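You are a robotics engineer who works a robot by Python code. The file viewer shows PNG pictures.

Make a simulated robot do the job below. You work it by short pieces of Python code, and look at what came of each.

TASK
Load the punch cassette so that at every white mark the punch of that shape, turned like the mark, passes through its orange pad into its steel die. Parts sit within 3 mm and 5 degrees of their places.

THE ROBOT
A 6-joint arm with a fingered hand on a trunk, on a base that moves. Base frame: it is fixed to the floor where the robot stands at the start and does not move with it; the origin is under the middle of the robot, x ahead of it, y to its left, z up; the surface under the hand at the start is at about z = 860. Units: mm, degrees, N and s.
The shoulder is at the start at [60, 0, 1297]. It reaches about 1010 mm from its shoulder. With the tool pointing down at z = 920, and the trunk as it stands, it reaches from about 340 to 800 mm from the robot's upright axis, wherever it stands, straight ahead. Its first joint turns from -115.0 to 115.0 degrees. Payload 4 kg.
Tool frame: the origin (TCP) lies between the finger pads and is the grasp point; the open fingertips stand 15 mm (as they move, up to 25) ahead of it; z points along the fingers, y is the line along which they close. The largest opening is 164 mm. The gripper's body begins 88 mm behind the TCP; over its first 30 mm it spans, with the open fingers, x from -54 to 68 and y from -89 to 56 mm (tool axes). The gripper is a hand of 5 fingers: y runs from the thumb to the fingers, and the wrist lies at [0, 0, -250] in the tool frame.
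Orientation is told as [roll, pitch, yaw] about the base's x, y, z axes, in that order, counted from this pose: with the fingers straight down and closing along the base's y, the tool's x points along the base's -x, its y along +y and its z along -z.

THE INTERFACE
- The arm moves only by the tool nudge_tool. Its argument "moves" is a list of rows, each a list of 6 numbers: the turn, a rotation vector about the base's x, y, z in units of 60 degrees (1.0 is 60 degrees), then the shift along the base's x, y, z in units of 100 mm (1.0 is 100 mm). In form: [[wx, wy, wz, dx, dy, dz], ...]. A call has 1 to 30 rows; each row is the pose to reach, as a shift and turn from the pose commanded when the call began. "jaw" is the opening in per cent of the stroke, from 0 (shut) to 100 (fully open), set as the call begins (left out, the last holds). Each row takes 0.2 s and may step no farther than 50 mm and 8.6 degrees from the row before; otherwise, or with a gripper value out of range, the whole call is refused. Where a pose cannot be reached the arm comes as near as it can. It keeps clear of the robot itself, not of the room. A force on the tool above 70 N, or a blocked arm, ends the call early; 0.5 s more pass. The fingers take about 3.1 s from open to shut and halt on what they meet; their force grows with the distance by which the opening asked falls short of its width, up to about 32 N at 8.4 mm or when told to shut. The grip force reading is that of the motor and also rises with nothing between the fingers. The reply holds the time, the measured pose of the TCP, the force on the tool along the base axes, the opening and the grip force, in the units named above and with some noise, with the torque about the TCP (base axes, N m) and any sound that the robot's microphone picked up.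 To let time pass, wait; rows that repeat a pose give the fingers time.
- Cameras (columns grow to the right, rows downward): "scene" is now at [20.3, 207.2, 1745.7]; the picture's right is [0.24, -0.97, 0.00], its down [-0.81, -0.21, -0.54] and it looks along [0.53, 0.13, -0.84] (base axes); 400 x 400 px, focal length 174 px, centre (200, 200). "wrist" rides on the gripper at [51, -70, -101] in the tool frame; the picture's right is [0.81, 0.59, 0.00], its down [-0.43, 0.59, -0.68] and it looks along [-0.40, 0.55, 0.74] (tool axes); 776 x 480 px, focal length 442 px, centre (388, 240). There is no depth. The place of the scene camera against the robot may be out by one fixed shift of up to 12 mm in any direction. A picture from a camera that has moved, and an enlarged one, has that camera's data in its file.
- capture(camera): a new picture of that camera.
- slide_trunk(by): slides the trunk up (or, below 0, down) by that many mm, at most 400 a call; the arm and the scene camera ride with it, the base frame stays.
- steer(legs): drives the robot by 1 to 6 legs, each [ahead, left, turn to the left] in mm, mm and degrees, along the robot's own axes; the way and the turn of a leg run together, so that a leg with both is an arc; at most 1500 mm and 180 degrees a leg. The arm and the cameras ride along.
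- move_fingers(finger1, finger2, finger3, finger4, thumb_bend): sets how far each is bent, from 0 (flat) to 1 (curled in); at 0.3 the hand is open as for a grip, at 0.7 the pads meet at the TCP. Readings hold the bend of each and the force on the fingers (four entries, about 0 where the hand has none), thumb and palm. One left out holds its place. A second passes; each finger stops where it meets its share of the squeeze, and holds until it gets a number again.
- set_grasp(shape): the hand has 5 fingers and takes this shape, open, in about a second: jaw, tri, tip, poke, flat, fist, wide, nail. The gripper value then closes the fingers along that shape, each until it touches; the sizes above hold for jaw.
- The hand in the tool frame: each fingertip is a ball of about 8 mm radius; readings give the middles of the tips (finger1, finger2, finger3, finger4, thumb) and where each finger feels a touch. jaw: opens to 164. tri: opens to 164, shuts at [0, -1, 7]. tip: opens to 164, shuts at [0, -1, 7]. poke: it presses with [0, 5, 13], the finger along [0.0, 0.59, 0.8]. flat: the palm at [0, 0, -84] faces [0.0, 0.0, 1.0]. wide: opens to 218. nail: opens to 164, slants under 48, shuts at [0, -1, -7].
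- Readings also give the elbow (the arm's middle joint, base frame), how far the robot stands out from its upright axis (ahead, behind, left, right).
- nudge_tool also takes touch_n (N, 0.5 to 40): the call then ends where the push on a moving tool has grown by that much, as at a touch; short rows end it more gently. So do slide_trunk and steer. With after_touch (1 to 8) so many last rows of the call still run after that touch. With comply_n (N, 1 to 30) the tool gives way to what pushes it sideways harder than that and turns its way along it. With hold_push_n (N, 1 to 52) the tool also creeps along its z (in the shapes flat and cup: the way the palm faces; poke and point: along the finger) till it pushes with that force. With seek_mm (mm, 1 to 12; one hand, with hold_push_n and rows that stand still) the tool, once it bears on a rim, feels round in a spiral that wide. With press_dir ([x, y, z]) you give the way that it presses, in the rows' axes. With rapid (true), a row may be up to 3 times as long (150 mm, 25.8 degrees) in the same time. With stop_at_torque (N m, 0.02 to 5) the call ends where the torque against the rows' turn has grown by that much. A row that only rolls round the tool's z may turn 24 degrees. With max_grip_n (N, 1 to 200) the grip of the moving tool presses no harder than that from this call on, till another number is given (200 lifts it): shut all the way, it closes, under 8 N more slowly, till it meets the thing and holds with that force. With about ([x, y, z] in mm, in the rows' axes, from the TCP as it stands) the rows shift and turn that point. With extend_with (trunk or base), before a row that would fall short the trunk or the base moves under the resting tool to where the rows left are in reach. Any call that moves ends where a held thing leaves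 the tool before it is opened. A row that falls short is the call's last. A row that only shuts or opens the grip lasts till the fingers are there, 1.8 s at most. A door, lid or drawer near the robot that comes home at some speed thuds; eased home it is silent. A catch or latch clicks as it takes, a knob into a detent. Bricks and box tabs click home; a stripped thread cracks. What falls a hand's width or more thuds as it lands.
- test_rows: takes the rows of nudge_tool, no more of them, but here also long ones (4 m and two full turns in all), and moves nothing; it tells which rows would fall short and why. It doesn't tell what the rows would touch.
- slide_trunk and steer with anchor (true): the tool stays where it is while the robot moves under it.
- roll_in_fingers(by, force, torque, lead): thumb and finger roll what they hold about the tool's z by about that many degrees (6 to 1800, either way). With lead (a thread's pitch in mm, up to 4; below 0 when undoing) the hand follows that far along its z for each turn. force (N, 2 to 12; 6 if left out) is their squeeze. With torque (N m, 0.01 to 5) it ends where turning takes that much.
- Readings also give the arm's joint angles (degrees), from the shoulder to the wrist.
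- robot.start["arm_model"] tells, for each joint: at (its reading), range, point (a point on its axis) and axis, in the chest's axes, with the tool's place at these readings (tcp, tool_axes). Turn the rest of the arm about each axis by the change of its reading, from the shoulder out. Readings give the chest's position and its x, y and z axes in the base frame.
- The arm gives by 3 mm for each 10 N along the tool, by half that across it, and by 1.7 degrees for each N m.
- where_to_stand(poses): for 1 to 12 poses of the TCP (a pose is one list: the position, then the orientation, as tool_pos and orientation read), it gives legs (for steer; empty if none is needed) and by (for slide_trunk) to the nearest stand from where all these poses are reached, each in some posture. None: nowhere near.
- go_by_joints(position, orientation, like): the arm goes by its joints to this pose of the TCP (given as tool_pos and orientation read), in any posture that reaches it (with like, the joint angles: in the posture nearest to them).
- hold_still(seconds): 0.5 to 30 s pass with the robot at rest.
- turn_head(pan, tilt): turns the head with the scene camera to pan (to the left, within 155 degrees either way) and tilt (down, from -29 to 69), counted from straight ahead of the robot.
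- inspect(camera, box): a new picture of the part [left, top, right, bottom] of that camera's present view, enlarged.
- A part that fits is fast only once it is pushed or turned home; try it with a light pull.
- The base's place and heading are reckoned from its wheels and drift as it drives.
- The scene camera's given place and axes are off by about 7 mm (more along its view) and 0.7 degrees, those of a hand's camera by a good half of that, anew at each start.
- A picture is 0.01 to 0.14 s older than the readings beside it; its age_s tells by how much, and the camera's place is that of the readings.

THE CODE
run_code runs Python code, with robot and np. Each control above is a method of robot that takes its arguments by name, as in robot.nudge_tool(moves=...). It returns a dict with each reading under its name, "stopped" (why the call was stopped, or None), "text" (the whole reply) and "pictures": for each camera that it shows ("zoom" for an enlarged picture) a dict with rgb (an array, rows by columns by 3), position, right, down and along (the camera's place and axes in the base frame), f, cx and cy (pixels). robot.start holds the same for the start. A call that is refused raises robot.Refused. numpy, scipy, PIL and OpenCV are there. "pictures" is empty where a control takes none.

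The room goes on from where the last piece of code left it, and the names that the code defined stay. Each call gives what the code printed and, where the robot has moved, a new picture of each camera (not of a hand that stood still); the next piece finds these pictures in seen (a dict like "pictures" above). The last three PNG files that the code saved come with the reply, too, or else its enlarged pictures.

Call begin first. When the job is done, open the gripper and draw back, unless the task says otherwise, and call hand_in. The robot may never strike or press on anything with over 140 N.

Request:
begin()

```text
The code runs in /workdir/runs/start0.
time: 0.0
tool_pos: [509.7, 96.8, 1186.3]
orientation: [-0.2, 0.1, 0.0]
ft_force: [0.2, -0.2, -0.5]
moment: [0.02, 0.03, 0.0]
opening: 164.0
grasp_force: 0.1
shape: jaw
bend: [0.3, 0.3, 0.3, 0.3, 0.3]
finger forces: [0.0, 0.0, 0.2, 0.1, 0.1, 0.0]
fingertips: [[84.0, -29.0, 7.4], [52.5, 73.5, 6.9], [-52.8, 72.8, 7.3], [-85.5, -28.8, 7.8], [0.8, -90.0, 7.5]]
joint angles: [-12.1, 10.8, 0.0, 113.8, 0.0, 55.3, -78.0]
elbow: [163.1, 22.1, 1636.2]
trunk travel left (down, up): [-825.0, 165.0]
robot x, y, heading: [-2.0, -3.6, -0.1]
stands out: [607.0, 308.0, 308.0, 308.0]
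chest position: [1.9, 1.2, 1297.5]
chest axes: [[1.0, 0.0, -0.0011], [0.0, 1.0, -0.0012], [0.0011, 0.0012, 1.0]]
head pan, tilt: [14.1, 57.1]
at 0 s; pictures: scene, wrist
```

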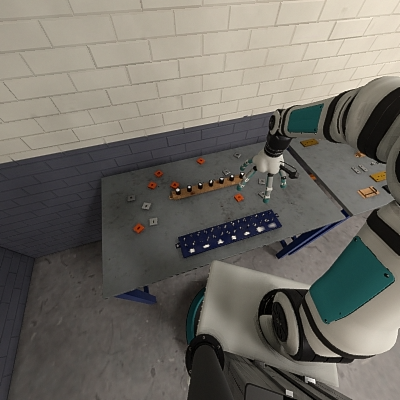

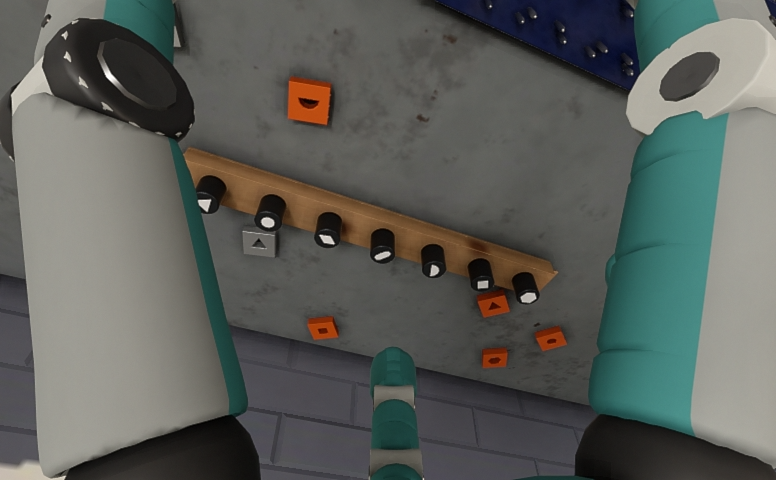

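```python
import numpy as np, cv2
from PIL import Image
print(robot.start.keys())
print(robot.start['arm_model'])
for k,v in robot.start['pictures'].items():
    print(k,{a:b for a,b in v.items() if a!='rgb'})
r=robot.inspect(camera='scene',box=[165,185,295,275])
r=robot.inspect(camera='scene',box=[110,150,210,250])
r=robot.inspect(camera='scene',box=[180,130,290,220])
```

```text
dict_keys(['stopped', 'text', 'time', 'tool_pos', 'orientation', 'ft_force', 'moment', 'opening', 'grasp_force', 'shape', 'bend', 'finger forces', 'fingertips', 'joint angles', 'elbow', 'trunk travel left (down, up)', 'robot x, y, heading', 'stands out', 'chest position', 'chest axes', 'head pan, tilt', 'pictures', 'arm_model'])
{'at': [-12.05, 10.84, 0.0, 113.84, -0.01, 55.32, -77.95], 'range': [[-112.0, 112.0], [-18.0, 155.0], [0.0, 0.0], [2.0, 147.0], [-164.0, 164.0], [-81.0, 81.0], [-172.0, 172.0]], 'point': [[58.7, -1.4, -99.6], [58.6, -1.5, 0.4], [77.9, 2.5, 104.4], [160.5, 19.9, 339.7], [286.3, 46.8, 298.3], [507.5, 94.2, 142.2], [507.6, 94.3, 72.2]], 'axis': [[0.0011, 0.0012, -1.0], [-0.2088, 0.978, 0.0009], [0.0, 0.0, 0.0], [-0.2088, 0.978, 0.0009], [0.8048, 0.1723, -0.5679], [-0.2088, 0.978, 0.0008], [0.0011, 0.0011, -1.0]], 'slides': [False, False, False, False, False, False, False], 'tcp': [507.8, 94.5, -107.9], 'tool_axes': [[-1.0, -0.0001, -0.0011], [-0.0001, 1.0, 0.0011], [0.0011, 0.0011, -1.0]]}
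scene {'position': array([  20.3,  207.2, 1745.7]), 'right': array([ 2.436e-01, -9.699e-01,  9.000e-04]), 'down': array([-0.815 , -0.2052, -0.542 ]), 'along': array([ 0.5258,  0.1313, -0.8404]), 'f': 174.3, 'cx': 200.0, 'cy': 200.0, 'age_s': 0.02}
wrist {'position': array([ 459.6,   27.2, 1290.5]), 'right': array([-0.8106,  0.5856,  0.0011]), 'down': array([0.4322, 0.597 , 0.6759]), 'along': array([ 0.3952,  0.5484, -0.737 ]), 'f': 442.0, 'cx': 388.0, 'cy': 240.0, 'age_s': 0.015}
at 0 s; pictures: 002_zoom.png, 003_zoom.png, 004_zoom.png
```

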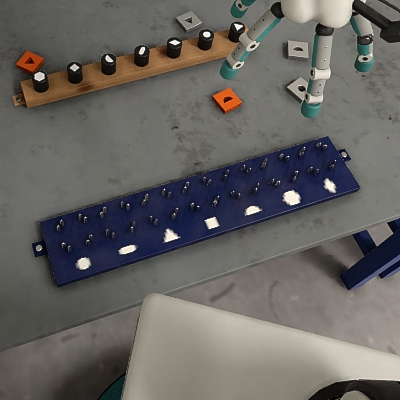

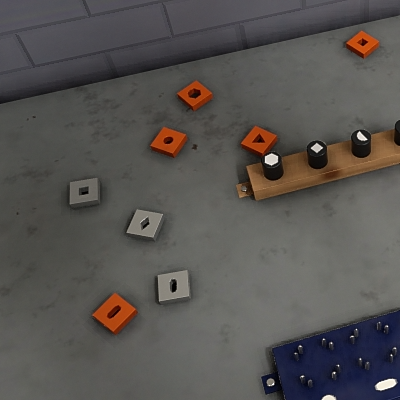

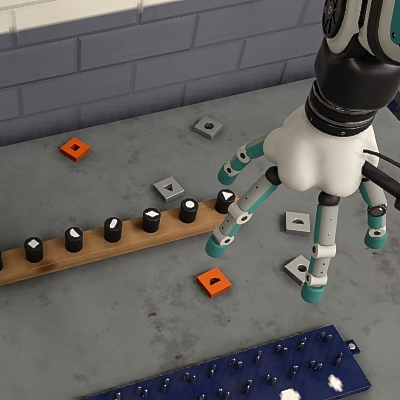

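```python
def save(img,name):
    Image.fromarray(np.asarray(img).astype(np.uint8)).save(name)
zs=[]
for box in ([172,215,222,265],[205,205,255,255],[240,197,290,247]):
    r=robot.inspect(camera='scene',box=box)
    z=r['pictures']['zoom']; zs.append(z)
    print({a:b for a,b in z.items() if a!='rgb'}, z['rgb'].shape)
save(cv2.resize(np.hstack([z['rgb'] for z in zs]),None,fx=1.5,fy=1.5,interpolation=cv2.INTER_CUBIC),'a.png')
print(r['text'])
```

```text
{'position': array([  20.3,  207.2, 1745.7]), 'right': array([ 2.436e-01, -9.699e-01,  9.000e-04]), 'down': array([-0.815 , -0.2052, -0.542 ]), 'along': array([ 0.5258,  0.1313, -0.8404]), 'f': 1394.3, 'cx': 224.0, 'cy': -120.0, 'age_s': 0.02} (400, 400, 3)
{'position': array([  20.3,  207.2, 1745.7]), 'right': array([ 2.436e-01, -9.699e-01,  9.000e-04]), 'down': array([-0.815 , -0.2052, -0.542 ]), 'along': array([ 0.5258,  0.1313, -0.8404]), 'f': 1394.3, 'cx': -40.0, 'cy': -40.0, 'age_s': 0.02} (400, 400, 3)
{'position': array([  20.3,  207.2, 1745.7]), 'right': array([ 2.436e-01, -9.699e-01,  9.000e-04]), 'down': array([-0.815 , -0.2052, -0.542 ]), 'along': array([ 0.5258,  0.1313, -0.8404]), 'f': 1394.3, 'cx': -320.0, 'cy': 24.0, 'age_s': 0.02} (400, 400, 3)
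8.00 times; it has an f, cx and cy of its own
at 0 s; pictures: a.png
```

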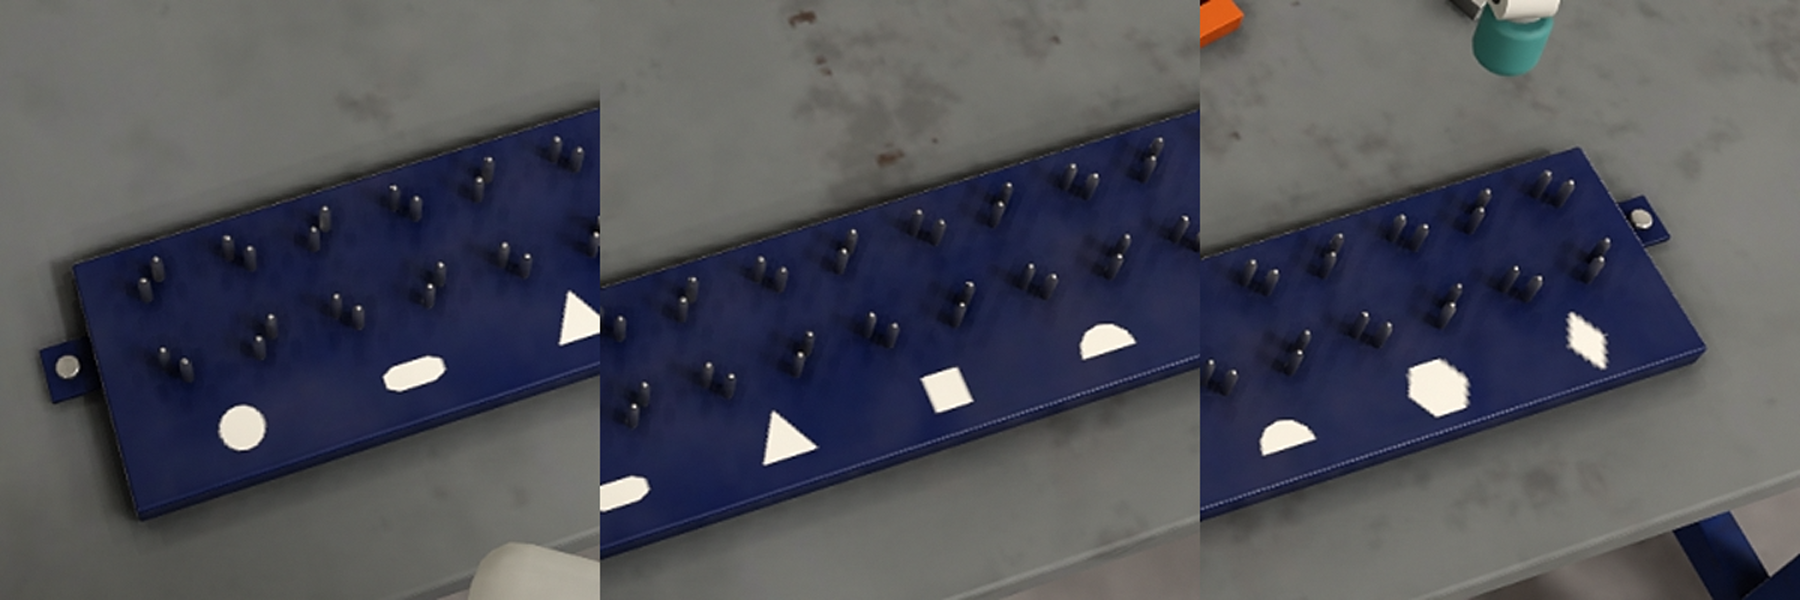

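```python
import datetime
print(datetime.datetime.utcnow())
def ray(p,u,v):
    d=np.array(p['along'])+np.array(p['right'])*(u-p['cx'])/p['f']+np.array(p['down'])*(v-p['cy'])/p['f']
    return np.array(p['position'],float),d/np.linalg.norm(d)
def onz(p,u,v,z):
    o,d=ray(p,u,v); return o+d*(z-o[2])/d[2]
def proj(p,X):
    X=np.asarray(X,float)-np.array(p['position'])
    zz=X@np.array(p['along'])
    return np.stack([p['cx']+p['f']*(X@np.array(p['right']))/zz,p['cy']+p['f']*(X@np.array(p['down']))/zz],-1)
def ortho(p,x0,x1,y0,y1,z,s=1.0,interp=cv2.INTER_CUBIC):
    # top view: up = +x, left = +y
    xs=np.arange(x1,x0,-1/s); ys=np.arange(y1,y0,-1/s)
    X,Y=np.meshgrid(xs,ys,indexing='ij')
    uv=proj(p,np.stack([X,Y,np.full_like(X,z)],-1)).astype(np.float32)
    return cv2.remap(np.ascontiguousarray(p['rgb']),uv[...,0]-0.5,uv[...,1]-0.5,interp)
acc=None
x0,x1,y0,y1=350,1050,-200,850
out=np.zeros((700,1050,3),np.uint8)
for l in range(100,300,62):
    for t in range(135,290,62):
        z=robot.inspect(camera='scene',box=[l,t,l+66,t+66])['pictures']['zoom']
        o=ortho(z,x0,x1,y0,y1,865,1.0,cv2.INTER_LINEAR)
        zz=dict(z); zz['rgb']=np.full_like(z['rgb'],255)
        m=ortho(zz,x0,x1,y0,y1,865,1.0,cv2.INTER_LINEAR)[...,0]==255
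        out[m]=o[m]
for x in range(400,1050,100):
    cv2.line(out,(0,x1-x),(10,x1-x),(255,255,0)); cv2.putText(out,str(x),(12,x1-x+4),0,0.4,(255,255,0))
for y in range(-100,850,100):
    cv2.line(out,(y1-y,0),(y1-y,10),(255,255,0)); cv2.putText(out,str(y),(y1-y-10,22),0,0.4,(255,255,0))
save(cv2.resize(out,None,fx=1.5,fy=1.5,interpolation=cv2.INTER_CUBIC),'a.png')
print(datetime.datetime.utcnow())
```

```text
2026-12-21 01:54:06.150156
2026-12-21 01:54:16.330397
at 0 s; pictures: a.png
```

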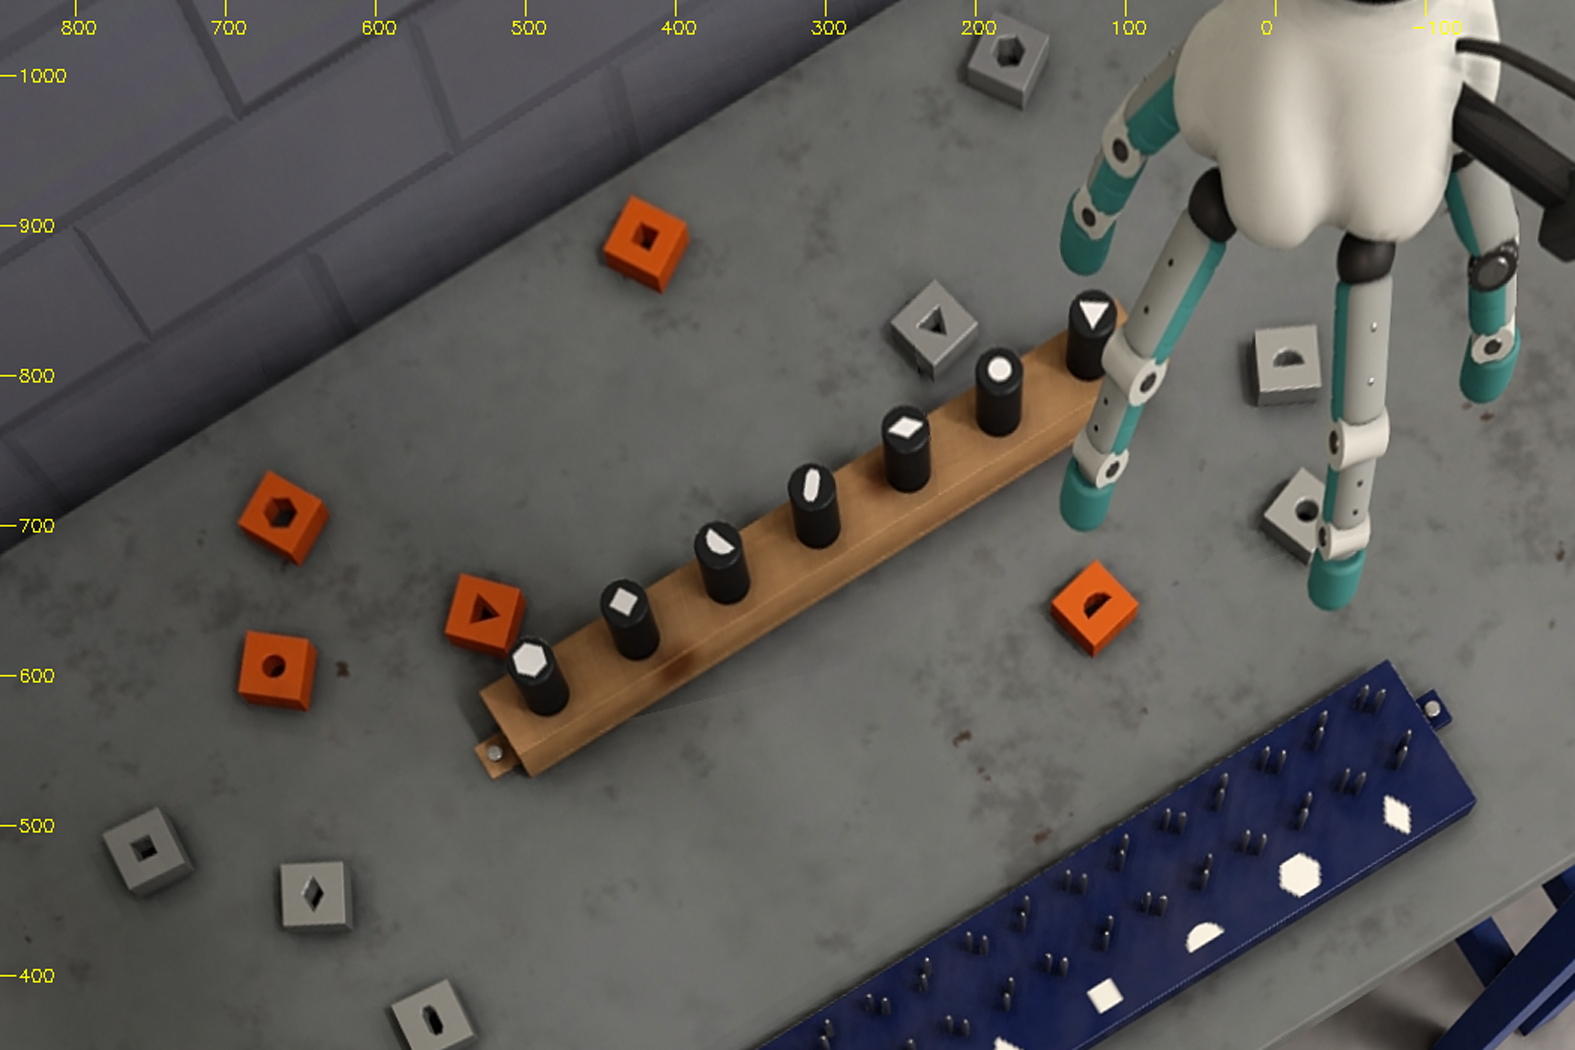

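```python
def mosaic(x0,x1,y0,y1,zt,s=1.0,cam='scene',step=62,size=66):
    out=np.zeros((int((x1-x0)*s),int((y1-y0)*s),3),np.uint8)
    full=robot.capture(camera=cam)['pictures'][cam]
    H,W=full['rgb'].shape[:2]
    g=np.array([[x,y,zt] for x in np.linspace(x0,x1,60) for y in np.linspace(y0,y1,60)])
    uv=proj(full,g)
    for l in range(0,W-size+step,step):
        for t in range(0,H-size+step,step):
            l2=min(l,W-size); t2=min(t,H-size)
            if not np.any((uv[:,0]>l2)&(uv[:,0]<l2+size)&(uv[:,1]>t2)&(uv[:,1]<t2+size)): continue
            z=robot.inspect(camera=cam,box=[l2,t2,l2+size,t2+size])['pictures']['zoom']
            o=ortho(z,x0,x1,y0,y1,zt,s,cv2.INTER_LINEAR)[:out.shape[0],:out.shape[1]]
            zz=dict(z); zz['rgb']=np.full_like(z['rgb'],255)
            m=ortho(zz,x0,x1,y0,y1,zt,s,cv2.INTER_LINEAR)[:out.shape[0],:out.shape[1],0]==255
            out[m]=o[m]
    return out
def axes(out,x0,x1,y0,y1,s,st=100):
    out=out.copy()
    for x in range(int(np.ceil(x0/st)*st),int(x1),st):
        r_=int((x1-x)*s); cv2.line(out,(0,r_),(10,r_),(255,255,0)); cv2.putText(out,str(x),(12,r_+4),0,0.4,(255,255,0))
    for y in range(int(np.ceil(y0/st)*st),int(y1),st):
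        c_=int((y1-y)*s); cv2.line(out,(c_,0),(c_,10),(255,255,0)); cv2.putText(out,str(y),(c_-10,22),0,0.4,(255,255,0))
    return out
out=mosaic(0,1300,-700,1000,865)
save(axes(out,0,1300,-700,1000,1),'a.png')
```

```text
at 0 s; pictures: a.png
```

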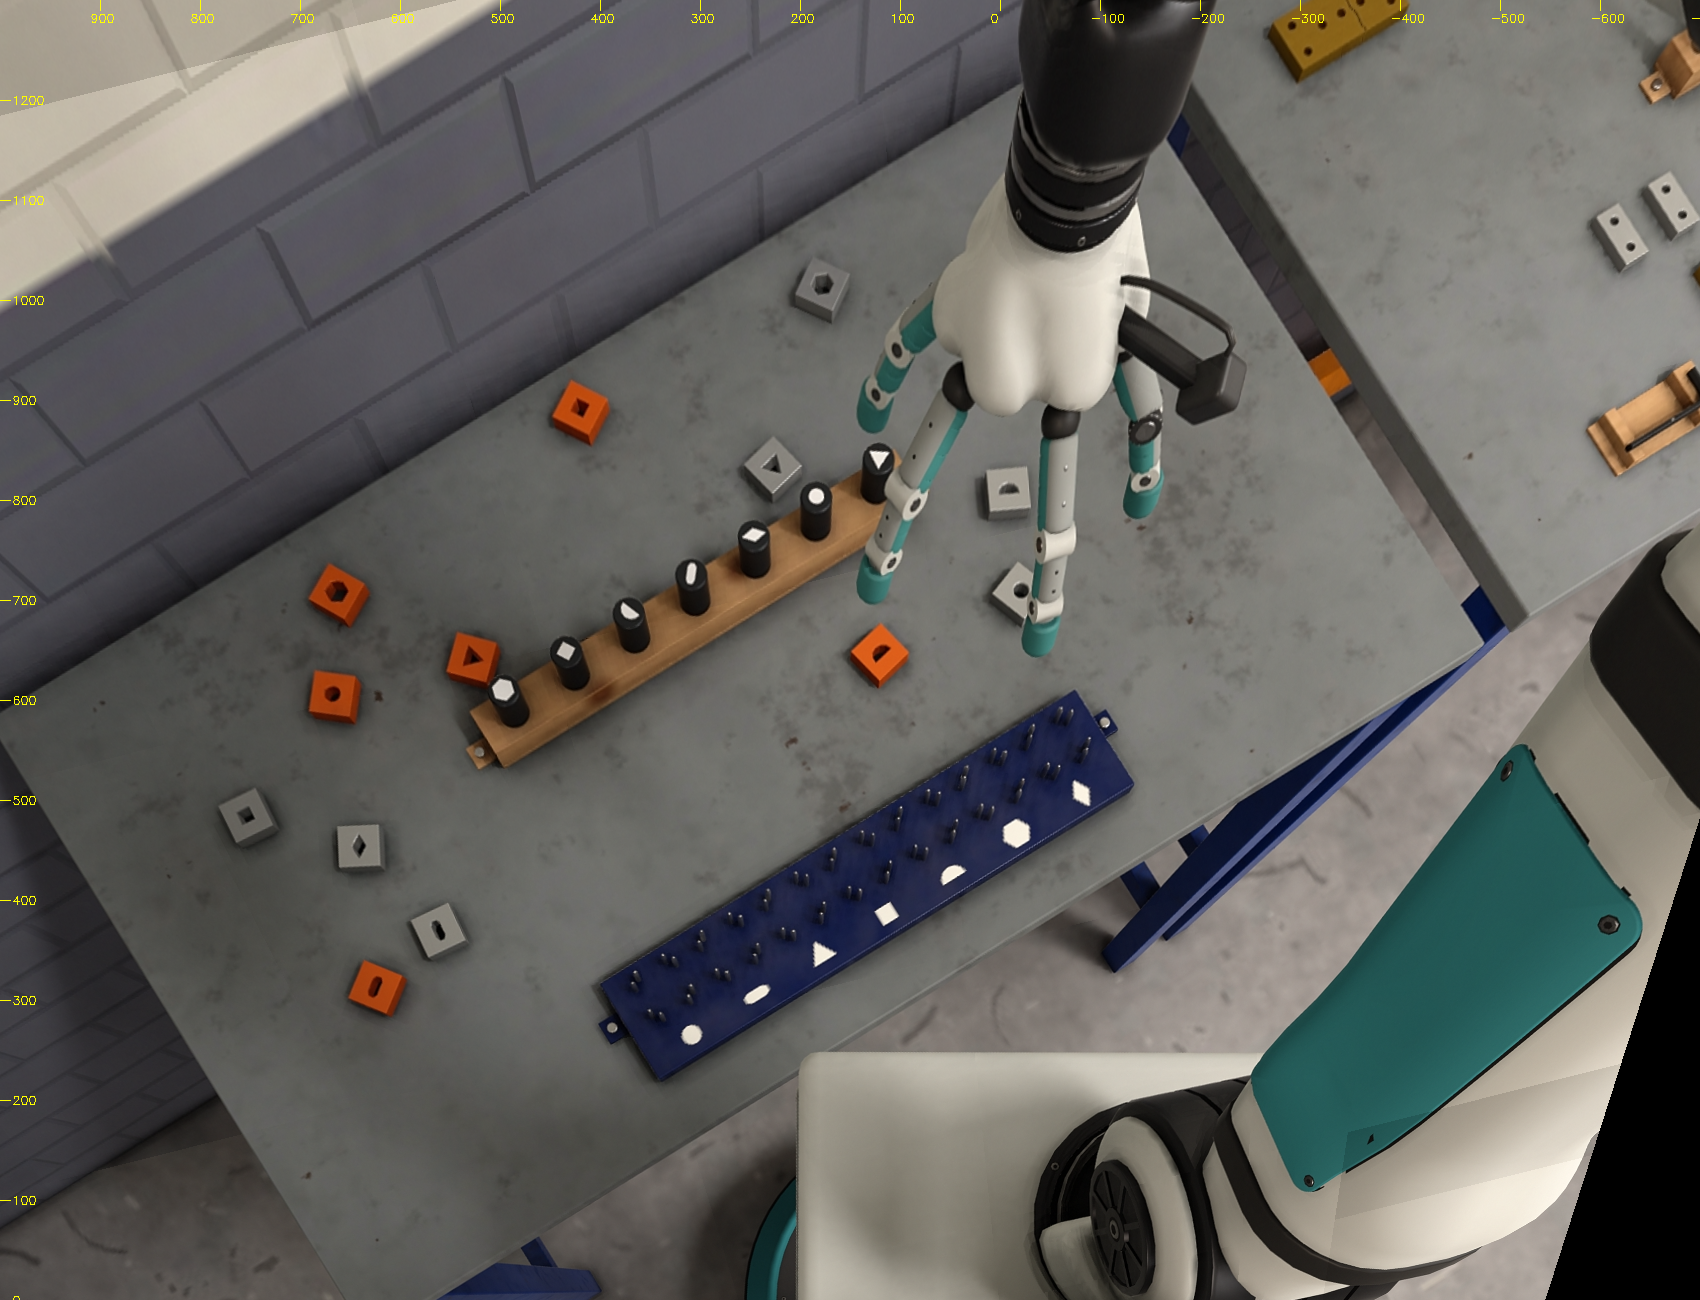

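```python
Z6=[0,0,0,0,0,0]
ims=[]
for sh in ['tri','nail','tip']:
    r=robot.set_grasp(shape=sh)
    print(sh,r['opening'],r['fingertips'],r['bend'])
    for j in [40,27,15]:
        r=robot.nudge_tool(moves=[Z6],jaw=j)
        print('  ',j,r['opening'],r['fingertips'],r['bend'])
        if j==27: ims.append(robot.capture(camera='wrist')['pictures']['wrist']['rgb'])
print(r['text'])
save(np.vstack(ims),'a.png')
```

```text
tri 164.0 [[109.9, -35.5, -9.4], [52.5, 73.5, 6.9], [-52.8, 72.8, 7.3], [-109.7, -36.6, -8.9], [0.8, -90.0, 7.5]] [0.08, 0.3, 0.3, 0.08, 0.21]
   40 65.4 [[110.0, -35.2, -8.4], [23.8, 33.1, 7.3], [-23.1, 32.3, 7.0], [-110.0, -35.1, -8.6], [-0.3, -40.5, 6.2]] [0.03, 0.54, 0.54, 0.03, 0.54]
   27 44.5 [[110.3, -36.3, -7.9], [16.0, 21.7, 5.0], [-17.0, 20.9, 4.8], [-110.2, -35.8, -8.2], [0.0, -27.3, 5.4]] [0.04, 0.62, 0.62, 0.04, 0.59]
   15 25.7 [[112.5, -36.8, -9.9], [9.1, 13.0, 4.6], [-8.3, 13.4, 3.9], [-112.3, -37.4, -10.2], [0.3, -15.6, 3.9]] [0.0, 0.67, 0.67, 0.0, 0.64]
nail 153.2 [[111.4, -36.9, -11.6], [52.5, 71.0, 8.1], [-52.0, 70.4, 7.4], [-111.9, -36.7, -11.1], [-0.4, -87.7, 7.0]] [0.0, 0.31, 0.31, 0.0, 0.33]
   40 66.1 [[110.6, -36.2, -8.6], [21.6, 28.0, 1.9], [-20.9, 27.5, 2.3], [-110.8, -35.6, -9.1], [0.0, -33.7, 2.1]] [0.0, 0.58, 0.58, 0.0, 0.54]
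   27 45.8 [[113.5, -37.5, -11.2], [16.6, 22.1, -8.3], [-16.5, 22.1, -8.0], [-112.0, -37.1, -9.6], [-0.3, -29.8, -7.5]] [0.0, 0.65, 0.65, 0.0, 0.53]
   15 24.9 [[110.8, -35.6, -8.7], [9.1, 13.9, -10.9], [-10.5, 13.8, -9.5], [-110.8, -35.4, -9.4], [0.5, -16.8, -10.3]] [0.06, 0.72, 0.72, 0.0, 0.59]
tip 158.2 [[113.1, -37.2, -10.9], [51.3, 69.7, 7.7], [-51.3, 68.9, 8.1], [-110.8, -35.4, -9.4], [0.0, -88.4, 6.7]] [0.0, 0.32, 0.32, 0.0, 0.32]
   40 65.0 [[112.0, -36.6, -11.5], [23.2, 31.7, 6.1], [-22.5, 32.3, 5.5], [-112.7, -35.9, -11.3], [0.0, -40.4, 5.9]] [0.0, 0.55, 0.55, 0.0, 0.54]
   27 43.1 [[112.0, -36.6, -11.5], [16.9, 22.8, 5.8], [-17.6, 22.6, 5.8], [-112.5, -37.1, -9.8], [-0.1, -29.5, 6.2]] [0.0, 0.6, 0.6, 0.0, 0.59]
   15 25.1 [[113.0, -35.6, -11.1], [11.7, 17.5, 6.4], [-12.8, 17.6, 7.3], [-113.2, -37.3, -12.0], [0.0, -20.7, 5.1]] [0.0, 0.64, 0.64, 0.0, 0.64]
time: 19.3
tool_pos: [509.1, 95.8, 1188.0]
orientation: [-0.2, 0.1, 0.0]
ft_force: [-0.2, 0.3, -0.3]
mean force: [0.39, 0.16, 0.2]
moment: [0.03, -0.04, 0.03]
opening: 25.1
grasp_force: 0.0
shape: tip
bend: [0.0, 0.64, 0.64, 0.0, 0.64]
finger forces: [0.0, 0.0, 0.1, 0.0, 0.0, 0.1]
fingertips: [[113.0, -35.6, -11.1], [11.7, 17.5, 6.4], [-12.8, 17.6, 7.3], [-113.2, -37.3, -12.0], [0.0, -20.7, 5.1]]
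joint angles: [-12.0, 10.6, 0.0, 114.0, -0.1, 55.5, -78.0]
elbow: [159.5, 23.6, 1635.3]
joints allow a turn about the tool's z of: [250.0, -90.0]
trunk travel left (down, up): [-825.0, 165.0]
robot x, y, heading: [-2.0, -3.6, -0.1]
stands out: [635.0, 308.0, 308.0, 308.0]
chest position: [1.9, 1.2, 1297.5]
chest axes: [[1.0, 0.0, -0.0011], [0.0, 1.0, -0.0012], [0.0011, 0.0012, 1.0]]
head pan, tilt: [14.1, 57.1]
at 19 s; pictures: scene, wrist, a.png
```

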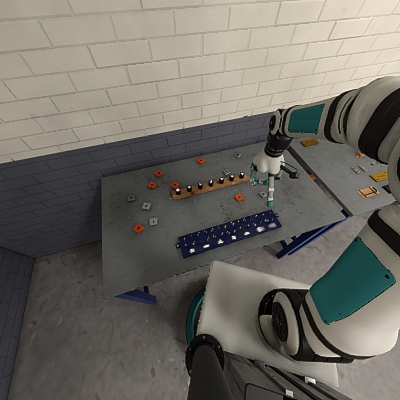

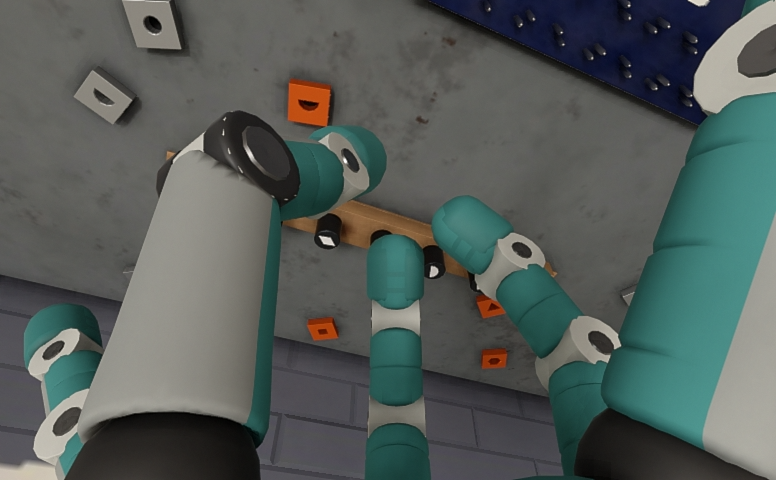

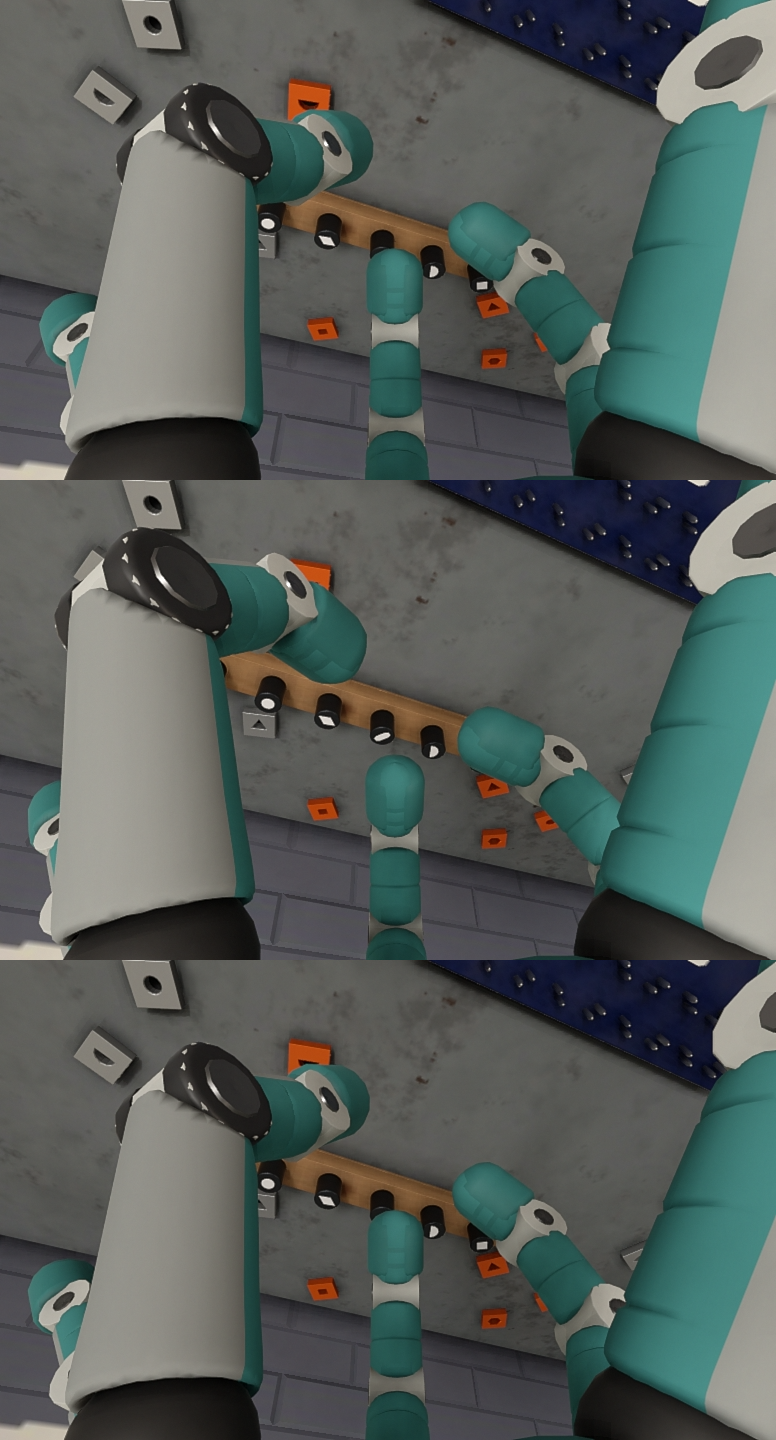

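```python
for p in [(1010,178),(888,420),(706,662),(484,752),(305,335),(548,-58)]:
    r=robot.where_to_stand(poses=[[p[0],p[1],875,0,0,30]])
    print(p,r['text'])
r=robot.where_to_stand(poses=[[1010,178,875,0,0,30],[548,-58,900,0,0,30]]); print(r['text'])
L=[]
for i in range(8):
    r=robot.hold_still(seconds=0.5); L.append(r['tool_pos']+r['orientation']+r['joint angles']+r['robot x, y, heading'])
print(np.array(L))
r=robot.capture(camera='wrist'); print(r.keys()); print(r['text'])
```

```text
(1010, 178) legs: [[375.0, 0.0, 0.0], [0.0, 0.0, 30.0]]
by: -100.0
(888, 420) legs: [[375.0, 0.0, 0.0], [0.0, 0.0, 30.0]]
by: -100.0
(706, 662) legs: [[225.0, 225.0, 0.0], [0.0, 0.0, 30.0]]
by: 0.0
(484, 752) legs: [[150.0, 225.0, 0.0]]
by: -100.0
(305, 335) legs: []
by: 0.0
(548, -58) legs: []
by: 0.0
legs: [[300.0, 75.0, 0.0], [0.0, 0.0, 30.0]]
by: 0.0
[[ 5.0910e+02  9.5800e+01  1.1881e+03 -2.0000e-01  1.0000e-01  0.0000e+00
  -1.2000e+01  1.0600e+01  0.0000e+00  1.1400e+02 -1.0000e-01  5.5500e+01
  -7.8000e+01 -2.0000e+00 -3.6000e+00 -1.0000e-01]
 [ 5.0910e+02  9.5800e+01  1.1880e+03 -2.0000e-01  1.0000e-01  0.0000e+00
  -1.2000e+01  1.0600e+01  0.0000e+00  1.1400e+02 -1.0000e-01  5.5500e+01
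  -7.8000e+01 -2.0000e+00 -3.6000e+00 -1.0000e-01]
 [ 5.0910e+02  9.5800e+01  1.1881e+03 -2.0000e-01  1.0000e-01  0.0000e+00
  -1.2000e+01  1.0600e+01  0.0000e+00  1.1400e+02 -1.0000e-01  5.5500e+01
  -7.8000e+01 -2.0000e+00 -3.6000e+00 -1.0000e-01]
 [ 5.0910e+02  9.5800e+01  1.1881e+03 -2.0000e-01  1.0000e-01  0.0000e+00
  -1.2000e+01  1.0600e+01  0.0000e+00  1.1400e+02 -1.0000e-01  5.5500e+01
  -7.8000e+01 -2.0000e+00 -3.6000e+00 -1.0000e-01]
 [ 5.0910e+02  9.5800e+01  1.1881e+03 -2.0000e-01  1.0000e-01  0.0000e+00
  -1.2000e+01  1.0600e+01  0.0000e+00  1.1400e+02 -1.0000e-01  5.5500e+01
  -7.8000e+01 -2.0000e+00 -3.6000e+00 -1.0000e-01]
 [ 5.0910e+02  9.5800e+01  1.1880e+03 -2.0000e-01  1.0000e-01  0.0000e+00
  -1.2000e+01  1.0600e+01  0.0000e+00  1.1400e+02 -1.0000e-01  5.5500e+01
  -7.8000e+01 -2.0000e+00 -3.6000e+00 -1.0000e-01]
 [ 5.0910e+02  9.5800e+01  1.1881e+03 -2.0000e-01  1.0000e-01  0.0000e+00
  -1.2000e+01  1.0600e+01  0.0000e+00  1.1400e+02 -1.0000e-01  5.5500e+01
  -7.8000e+01 -2.0000e+00 -3.6000e+00 -1.0000e-01]
 [ 5.0910e+02  9.5800e+01  1.1881e+03 -2.0000e-01  1.0000e-01  0.0000e+00
  -1.2000e+01  1.0600e+01  0.0000e+00  1.1400e+02 -1.0000e-01  5.5500e+01
  -7.8000e+01 -2.0000e+00 -3.6000e+00 -1.0000e-01]]
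dict_keys(['stopped', 'text', 'taken', 'pictures'])
taken
at 23 s; pictures: scene, wrist
```

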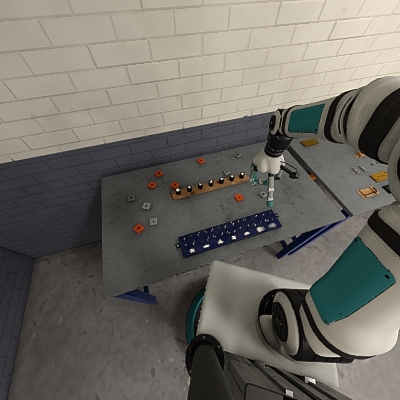

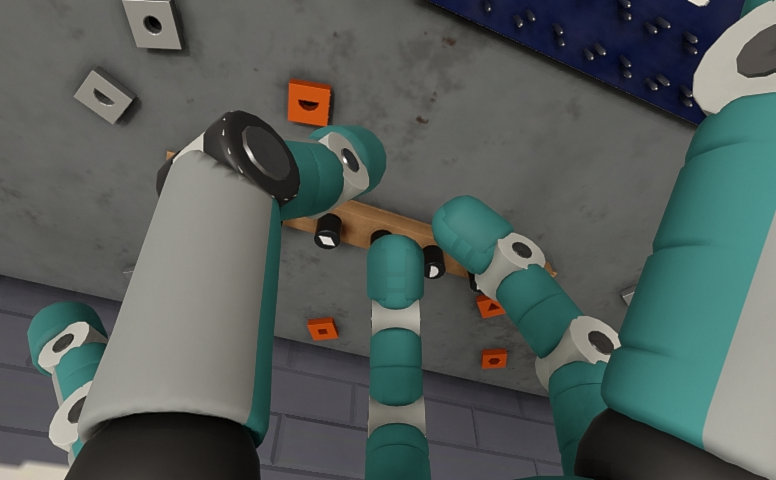

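```python
ims=[]
for pan in [0,80,150,-80]:
    robot.turn_head(pan=pan,tilt=69)
    p=robot.capture(camera='scene')['pictures']['scene']; print(pan,p['position'])
    ims.append(cv2.resize(p['rgb'],None,fx=1.8,fy=1.8,interpolation=cv2.INTER_CUBIC))
save(np.vstack([np.hstack(ims[:2]),np.hstack(ims[2:])]),'a.png')
robot.turn_head(pan=14,tilt=57)
```

```text
0 [   5.   187.6 1731. ]
80 [ -47.1  249.7 1731. ]
150 [-112.9  219.1 1731.1]
-80 [ -47.1  125.2 1731.2]
at 34 s; pictures: scene, wrist, a.png
```

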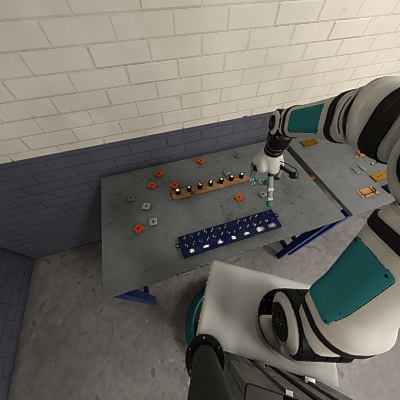

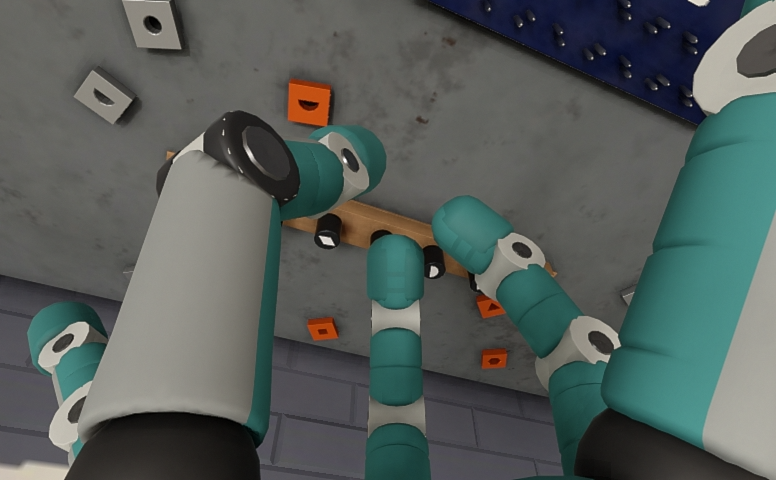

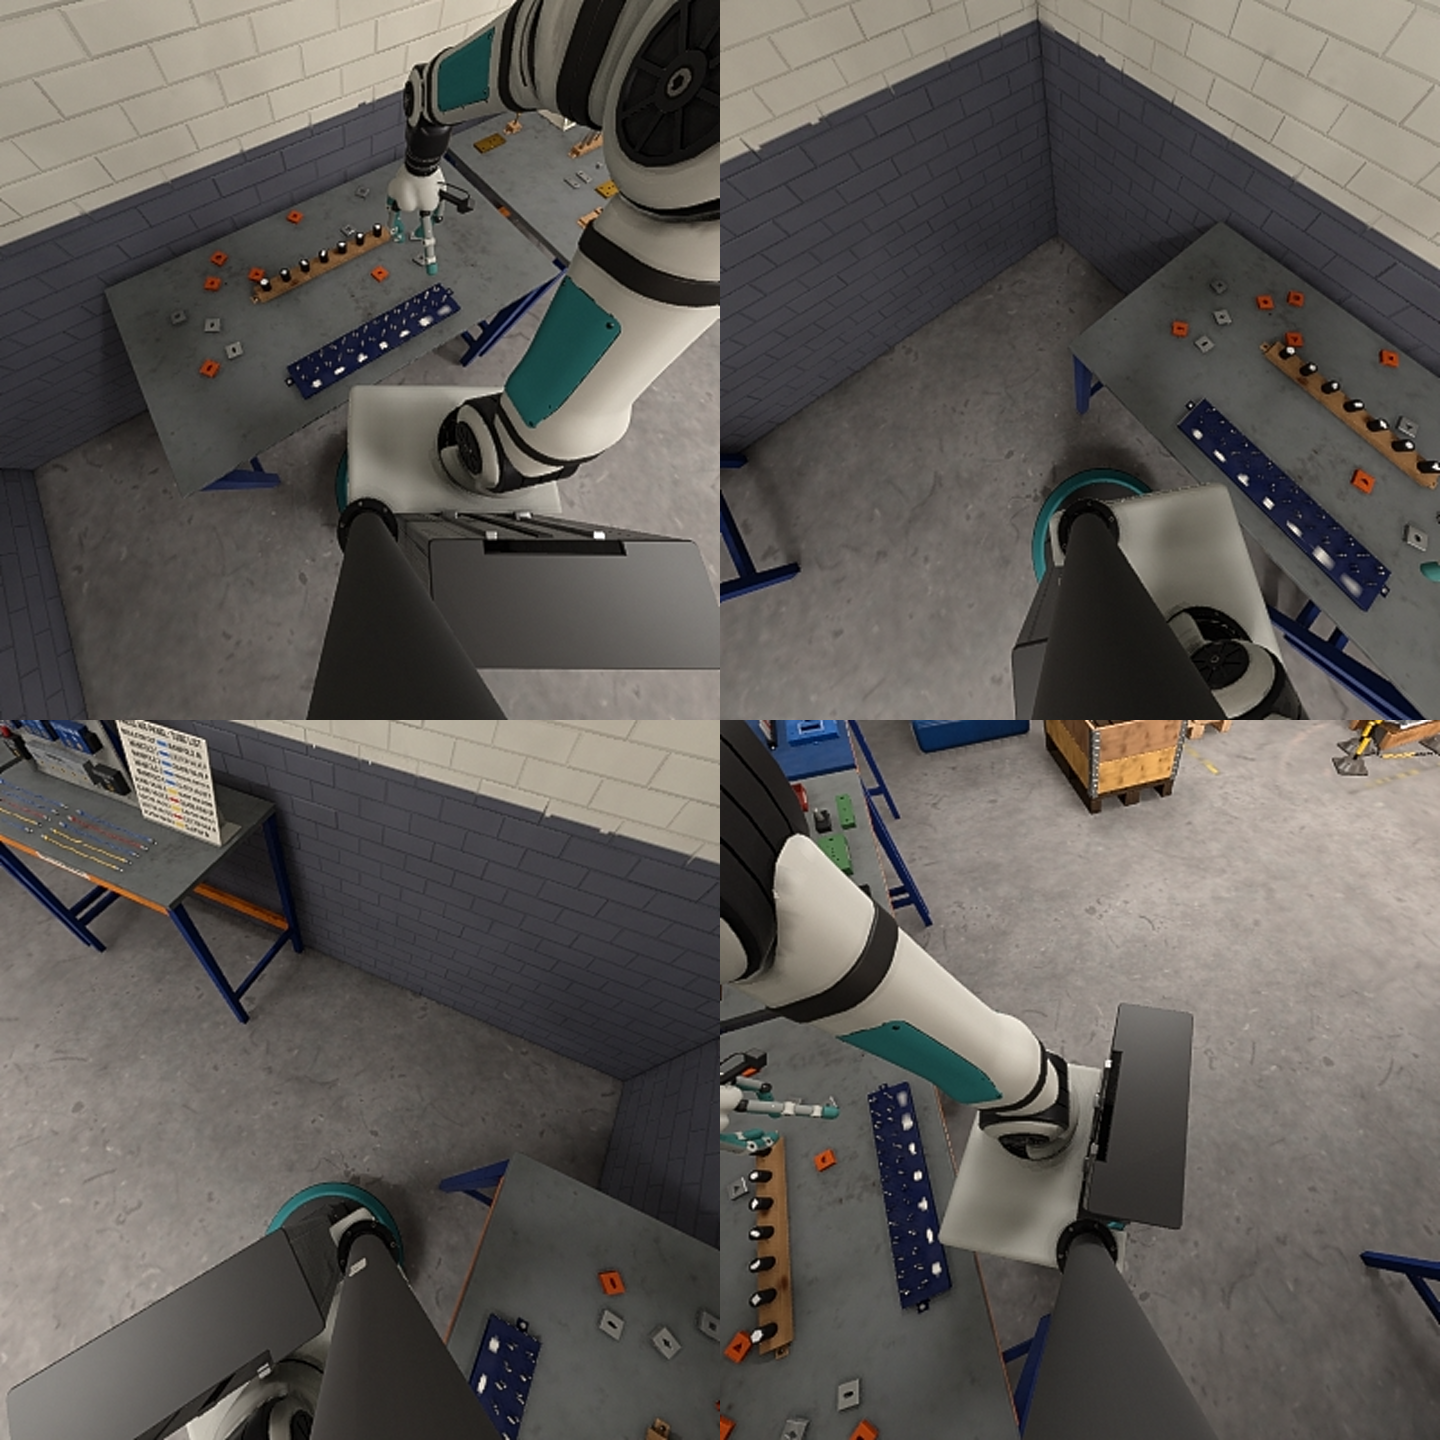

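```python
from scipy.spatial.transform import Rotation as Rot
R0=np.diag([-1.,1,-1])
def o2R(o): return Rot.from_euler('xyz',o,degrees=True).as_matrix()@R0
def R2o(R): return Rot.from_matrix(R@R0.T).as_euler('xyz',degrees=True)
S={}
def upd(r):
    if 'tool_pos' in r:
        S['r']=r; S['p']=np.array(r['tool_pos'],float); S['R']=o2R(r['orientation']); S['o']=np.array(r['orientation'],float)
    return r
def rd(t=0.5): return upd(robot.hold_still(seconds=t))
def brief(r=None):
    r=r or S['r']
    return 't=%.0f p=%s o=%s F=%s M=%s open=%s grip=%s q=%s stop=%s'%(r['time'],r['tool_pos'],r['orientation'],r.get('mean force',r['ft_force']),r['moment'],r['opening'],r['grasp_force'],r['joint angles'],r['stopped'])
def rel(dp=(0,0,0),rv=(0,0,0),step=30,astep=7,hold=0,ease=True,**kw):
    dp=np.array(dp,float); rv=np.array(rv,float)
    n=max(1,int(np.ceil(max(np.linalg.norm(dp)/step,np.linalg.norm(rv)/astep)-1e-9)))
    fr=list(np.arange(1,n+1)/n)
    if ease and n>=3:
        m=n+2; w=np.ones(m); w[0]=w[-1]=1/3; w[1]=w[-2]=2/3
        fr=list(np.cumsum(w)/w.sum())
    fr+= [1.0]*hold
    done=0.0; r=None
    while fr:
        ch=fr[:30]; fr=fr[30:]
        rows=[[float(a) for a in list(rv*(f-done)/60)+list(dp*(f-done)/100)] for f in ch]
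        r=upd(robot.nudge_tool(moves=rows,**kw)); done=ch[-1]
        if r['stopped']: break
    return r
def yaw_now():
    # unwrapped yaw from joints
    r=S['r']; q=r['joint angles']; h=r['robot x, y, heading'][2]
    est=-90-q[0]+h-q[6]
    y=r['orientation'][2]
    return y+360*round((est-y)/360)
def go(p=None,yaw=None,R=None,fix=1,tol=0.4,atol=0.25,**kw):
    p=S['p'].copy() if p is None else np.array(p,float)
    if R is None:
        yaw=yaw_now() if yaw is None else yaw
        R=o2R([0,0,yaw]); dy=yaw-yaw_now()
        if abs(dy)>150:
            r=rel((p-S['p'])/2,(0,0,dy/2),**kw)
            if r['stopped']: return r
    r=rel(p-S['p'],Rot.from_matrix(R@S['R'].T).as_rotvec(degrees=True),**kw)
    for i in range(fix):
        if r['stopped']: break
        e=p-S['p']; ea=Rot.from_matrix(R@S['R'].T).as_rotvec(degrees=True)
        if np.linalg.norm(e)<tol and np.linalg.norm(ea)<atol: break
        if np.linalg.norm(e)>8 or np.linalg.norm(ea)>4: print('far off',e,ea); break
        r=rel(e,ea,hold=1)
    if r['stopped']: print('STOP',r['stopped'])
    return r
def cap(cam='wrist'):
    p=dict(robot.capture(camera=cam)['pictures'][cam]); p['tp']=S['p'].copy(); p['tR']=S['R'].copy(); p['base']=list(S['r']['robot x, y, heading']); p['tips']=np.array(S['r']['fingertips'])
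    return p
rd()
upd(robot.set_grasp(shape='flat'))
print(brief(),yaw_now())
r=go([560,60,1150],yaw=-220); print(r['text'])
```

```text
t=36 p=[509.1, 95.8, 1188.0] o=[-0.2, 0.1, 0.0] F=[-0.1, -0.1, -0.3] M=[-0.02, 0.0, 0.01] open=0.0 grip=0.0 q=[-12.0, 10.6, 0.0, 114.0, -0.1, 55.5, -78.0] stop=None 0.0
time: 44.1
tool_pos: [559.1, 59.4, 1149.3]
orientation: [0.0, 0.1, 140.1]
ft_force: [-0.4, -0.2, 0.8]
moment: [-0.04, 0.0, 0.01]
opening: 158.2
grasp_force: 0.1
shape: flat
bend: [0.58, 0.57, 0.58, 0.58, 0.76]
finger forces: [0.0, 0.0, 0.0, 0.0, 0.0, 0.1]
fingertips: [[25.0, -3.8, 14.6], [14.4, 21.3, 16.1], [-11.8, 19.1, 14.9], [-26.6, -0.6, 15.6], [-0.5, 24.8, -9.7]]
joint angles: [-6.7, 19.9, 0.0, 107.6, 0.0, 52.3, 136.6]
elbow: [214.5, 16.8, 1613.9]
joints allow a turn about the tool's z of: [30.0, -310.0]
trunk travel left (down, up): [-825.0, 165.0]
robot x, y, heading: [-2.0, -3.6, -0.1]
stands out: [674.0, 308.0, 308.0, 308.0]
chest position: [2.3, 1.1, 1297.5]
chest axes: [[1.0, 0.0, -0.0014], [0.0, 1.0, -0.0011], [0.0014, 0.0011, 1.0]]
head pan, tilt: [14.0, 57.1]
at 44 s; pictures: scene, wrist
```

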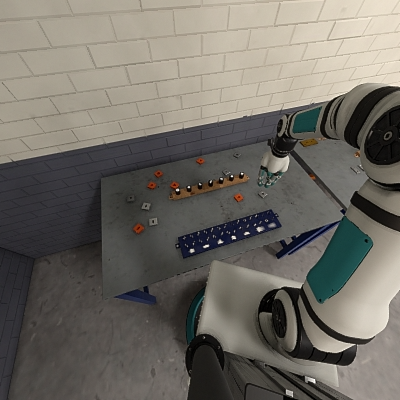

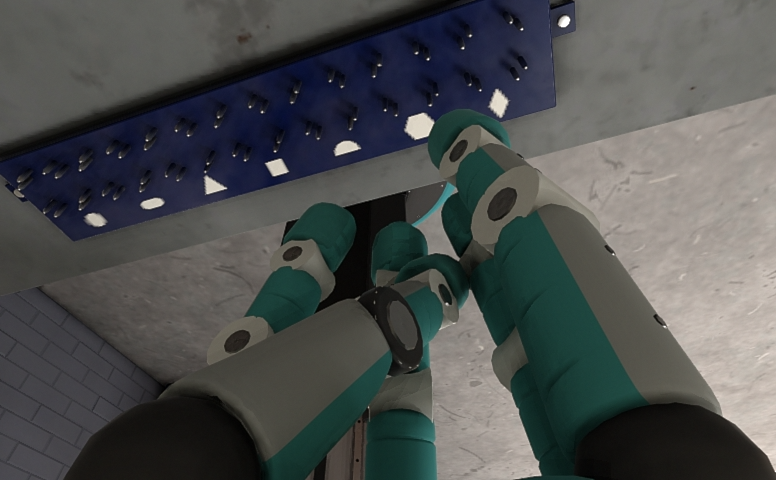

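```python
r=upd(robot.set_grasp(shape='wide')); print(r['fingertips'],r['bend'])
r=go([560,-150,1150],R=Rot.from_rotvec([0,25,0],degrees=True).as_matrix()@o2R([0,0,-245])); print(brief())
out=mosaic(400,1300,-600,500,865)
save(axes(out,400,1300,-600,500,1),'a.png')
```

```text
[[111.0, -36.6, -8.5], [66.9, 94.2, -8.3], [-64.1, 88.4, -1.9], [-109.2, -35.6, -7.7], [0.2, -111.4, -7.9]] [0.0, 0.09, 0.13, 0.09, 0.04]
far off [ -3.2 -24.2   1.4] [-0.51663386  2.80498813 -2.50434527]
t=48 p=[563.2, -125.8, 1148.6] o=[20.1, -9.6, 115.9] F=[-0.1, 0.1, -0.4] M=[-0.01, -0.01, 0.02] open=217.7 grip=0.0 q=[11.6, 36.7, 0.0, 84.4, -4.9, 80.4, 142.6] stop=None
at 48 s; pictures: scene, wrist, a.png
```

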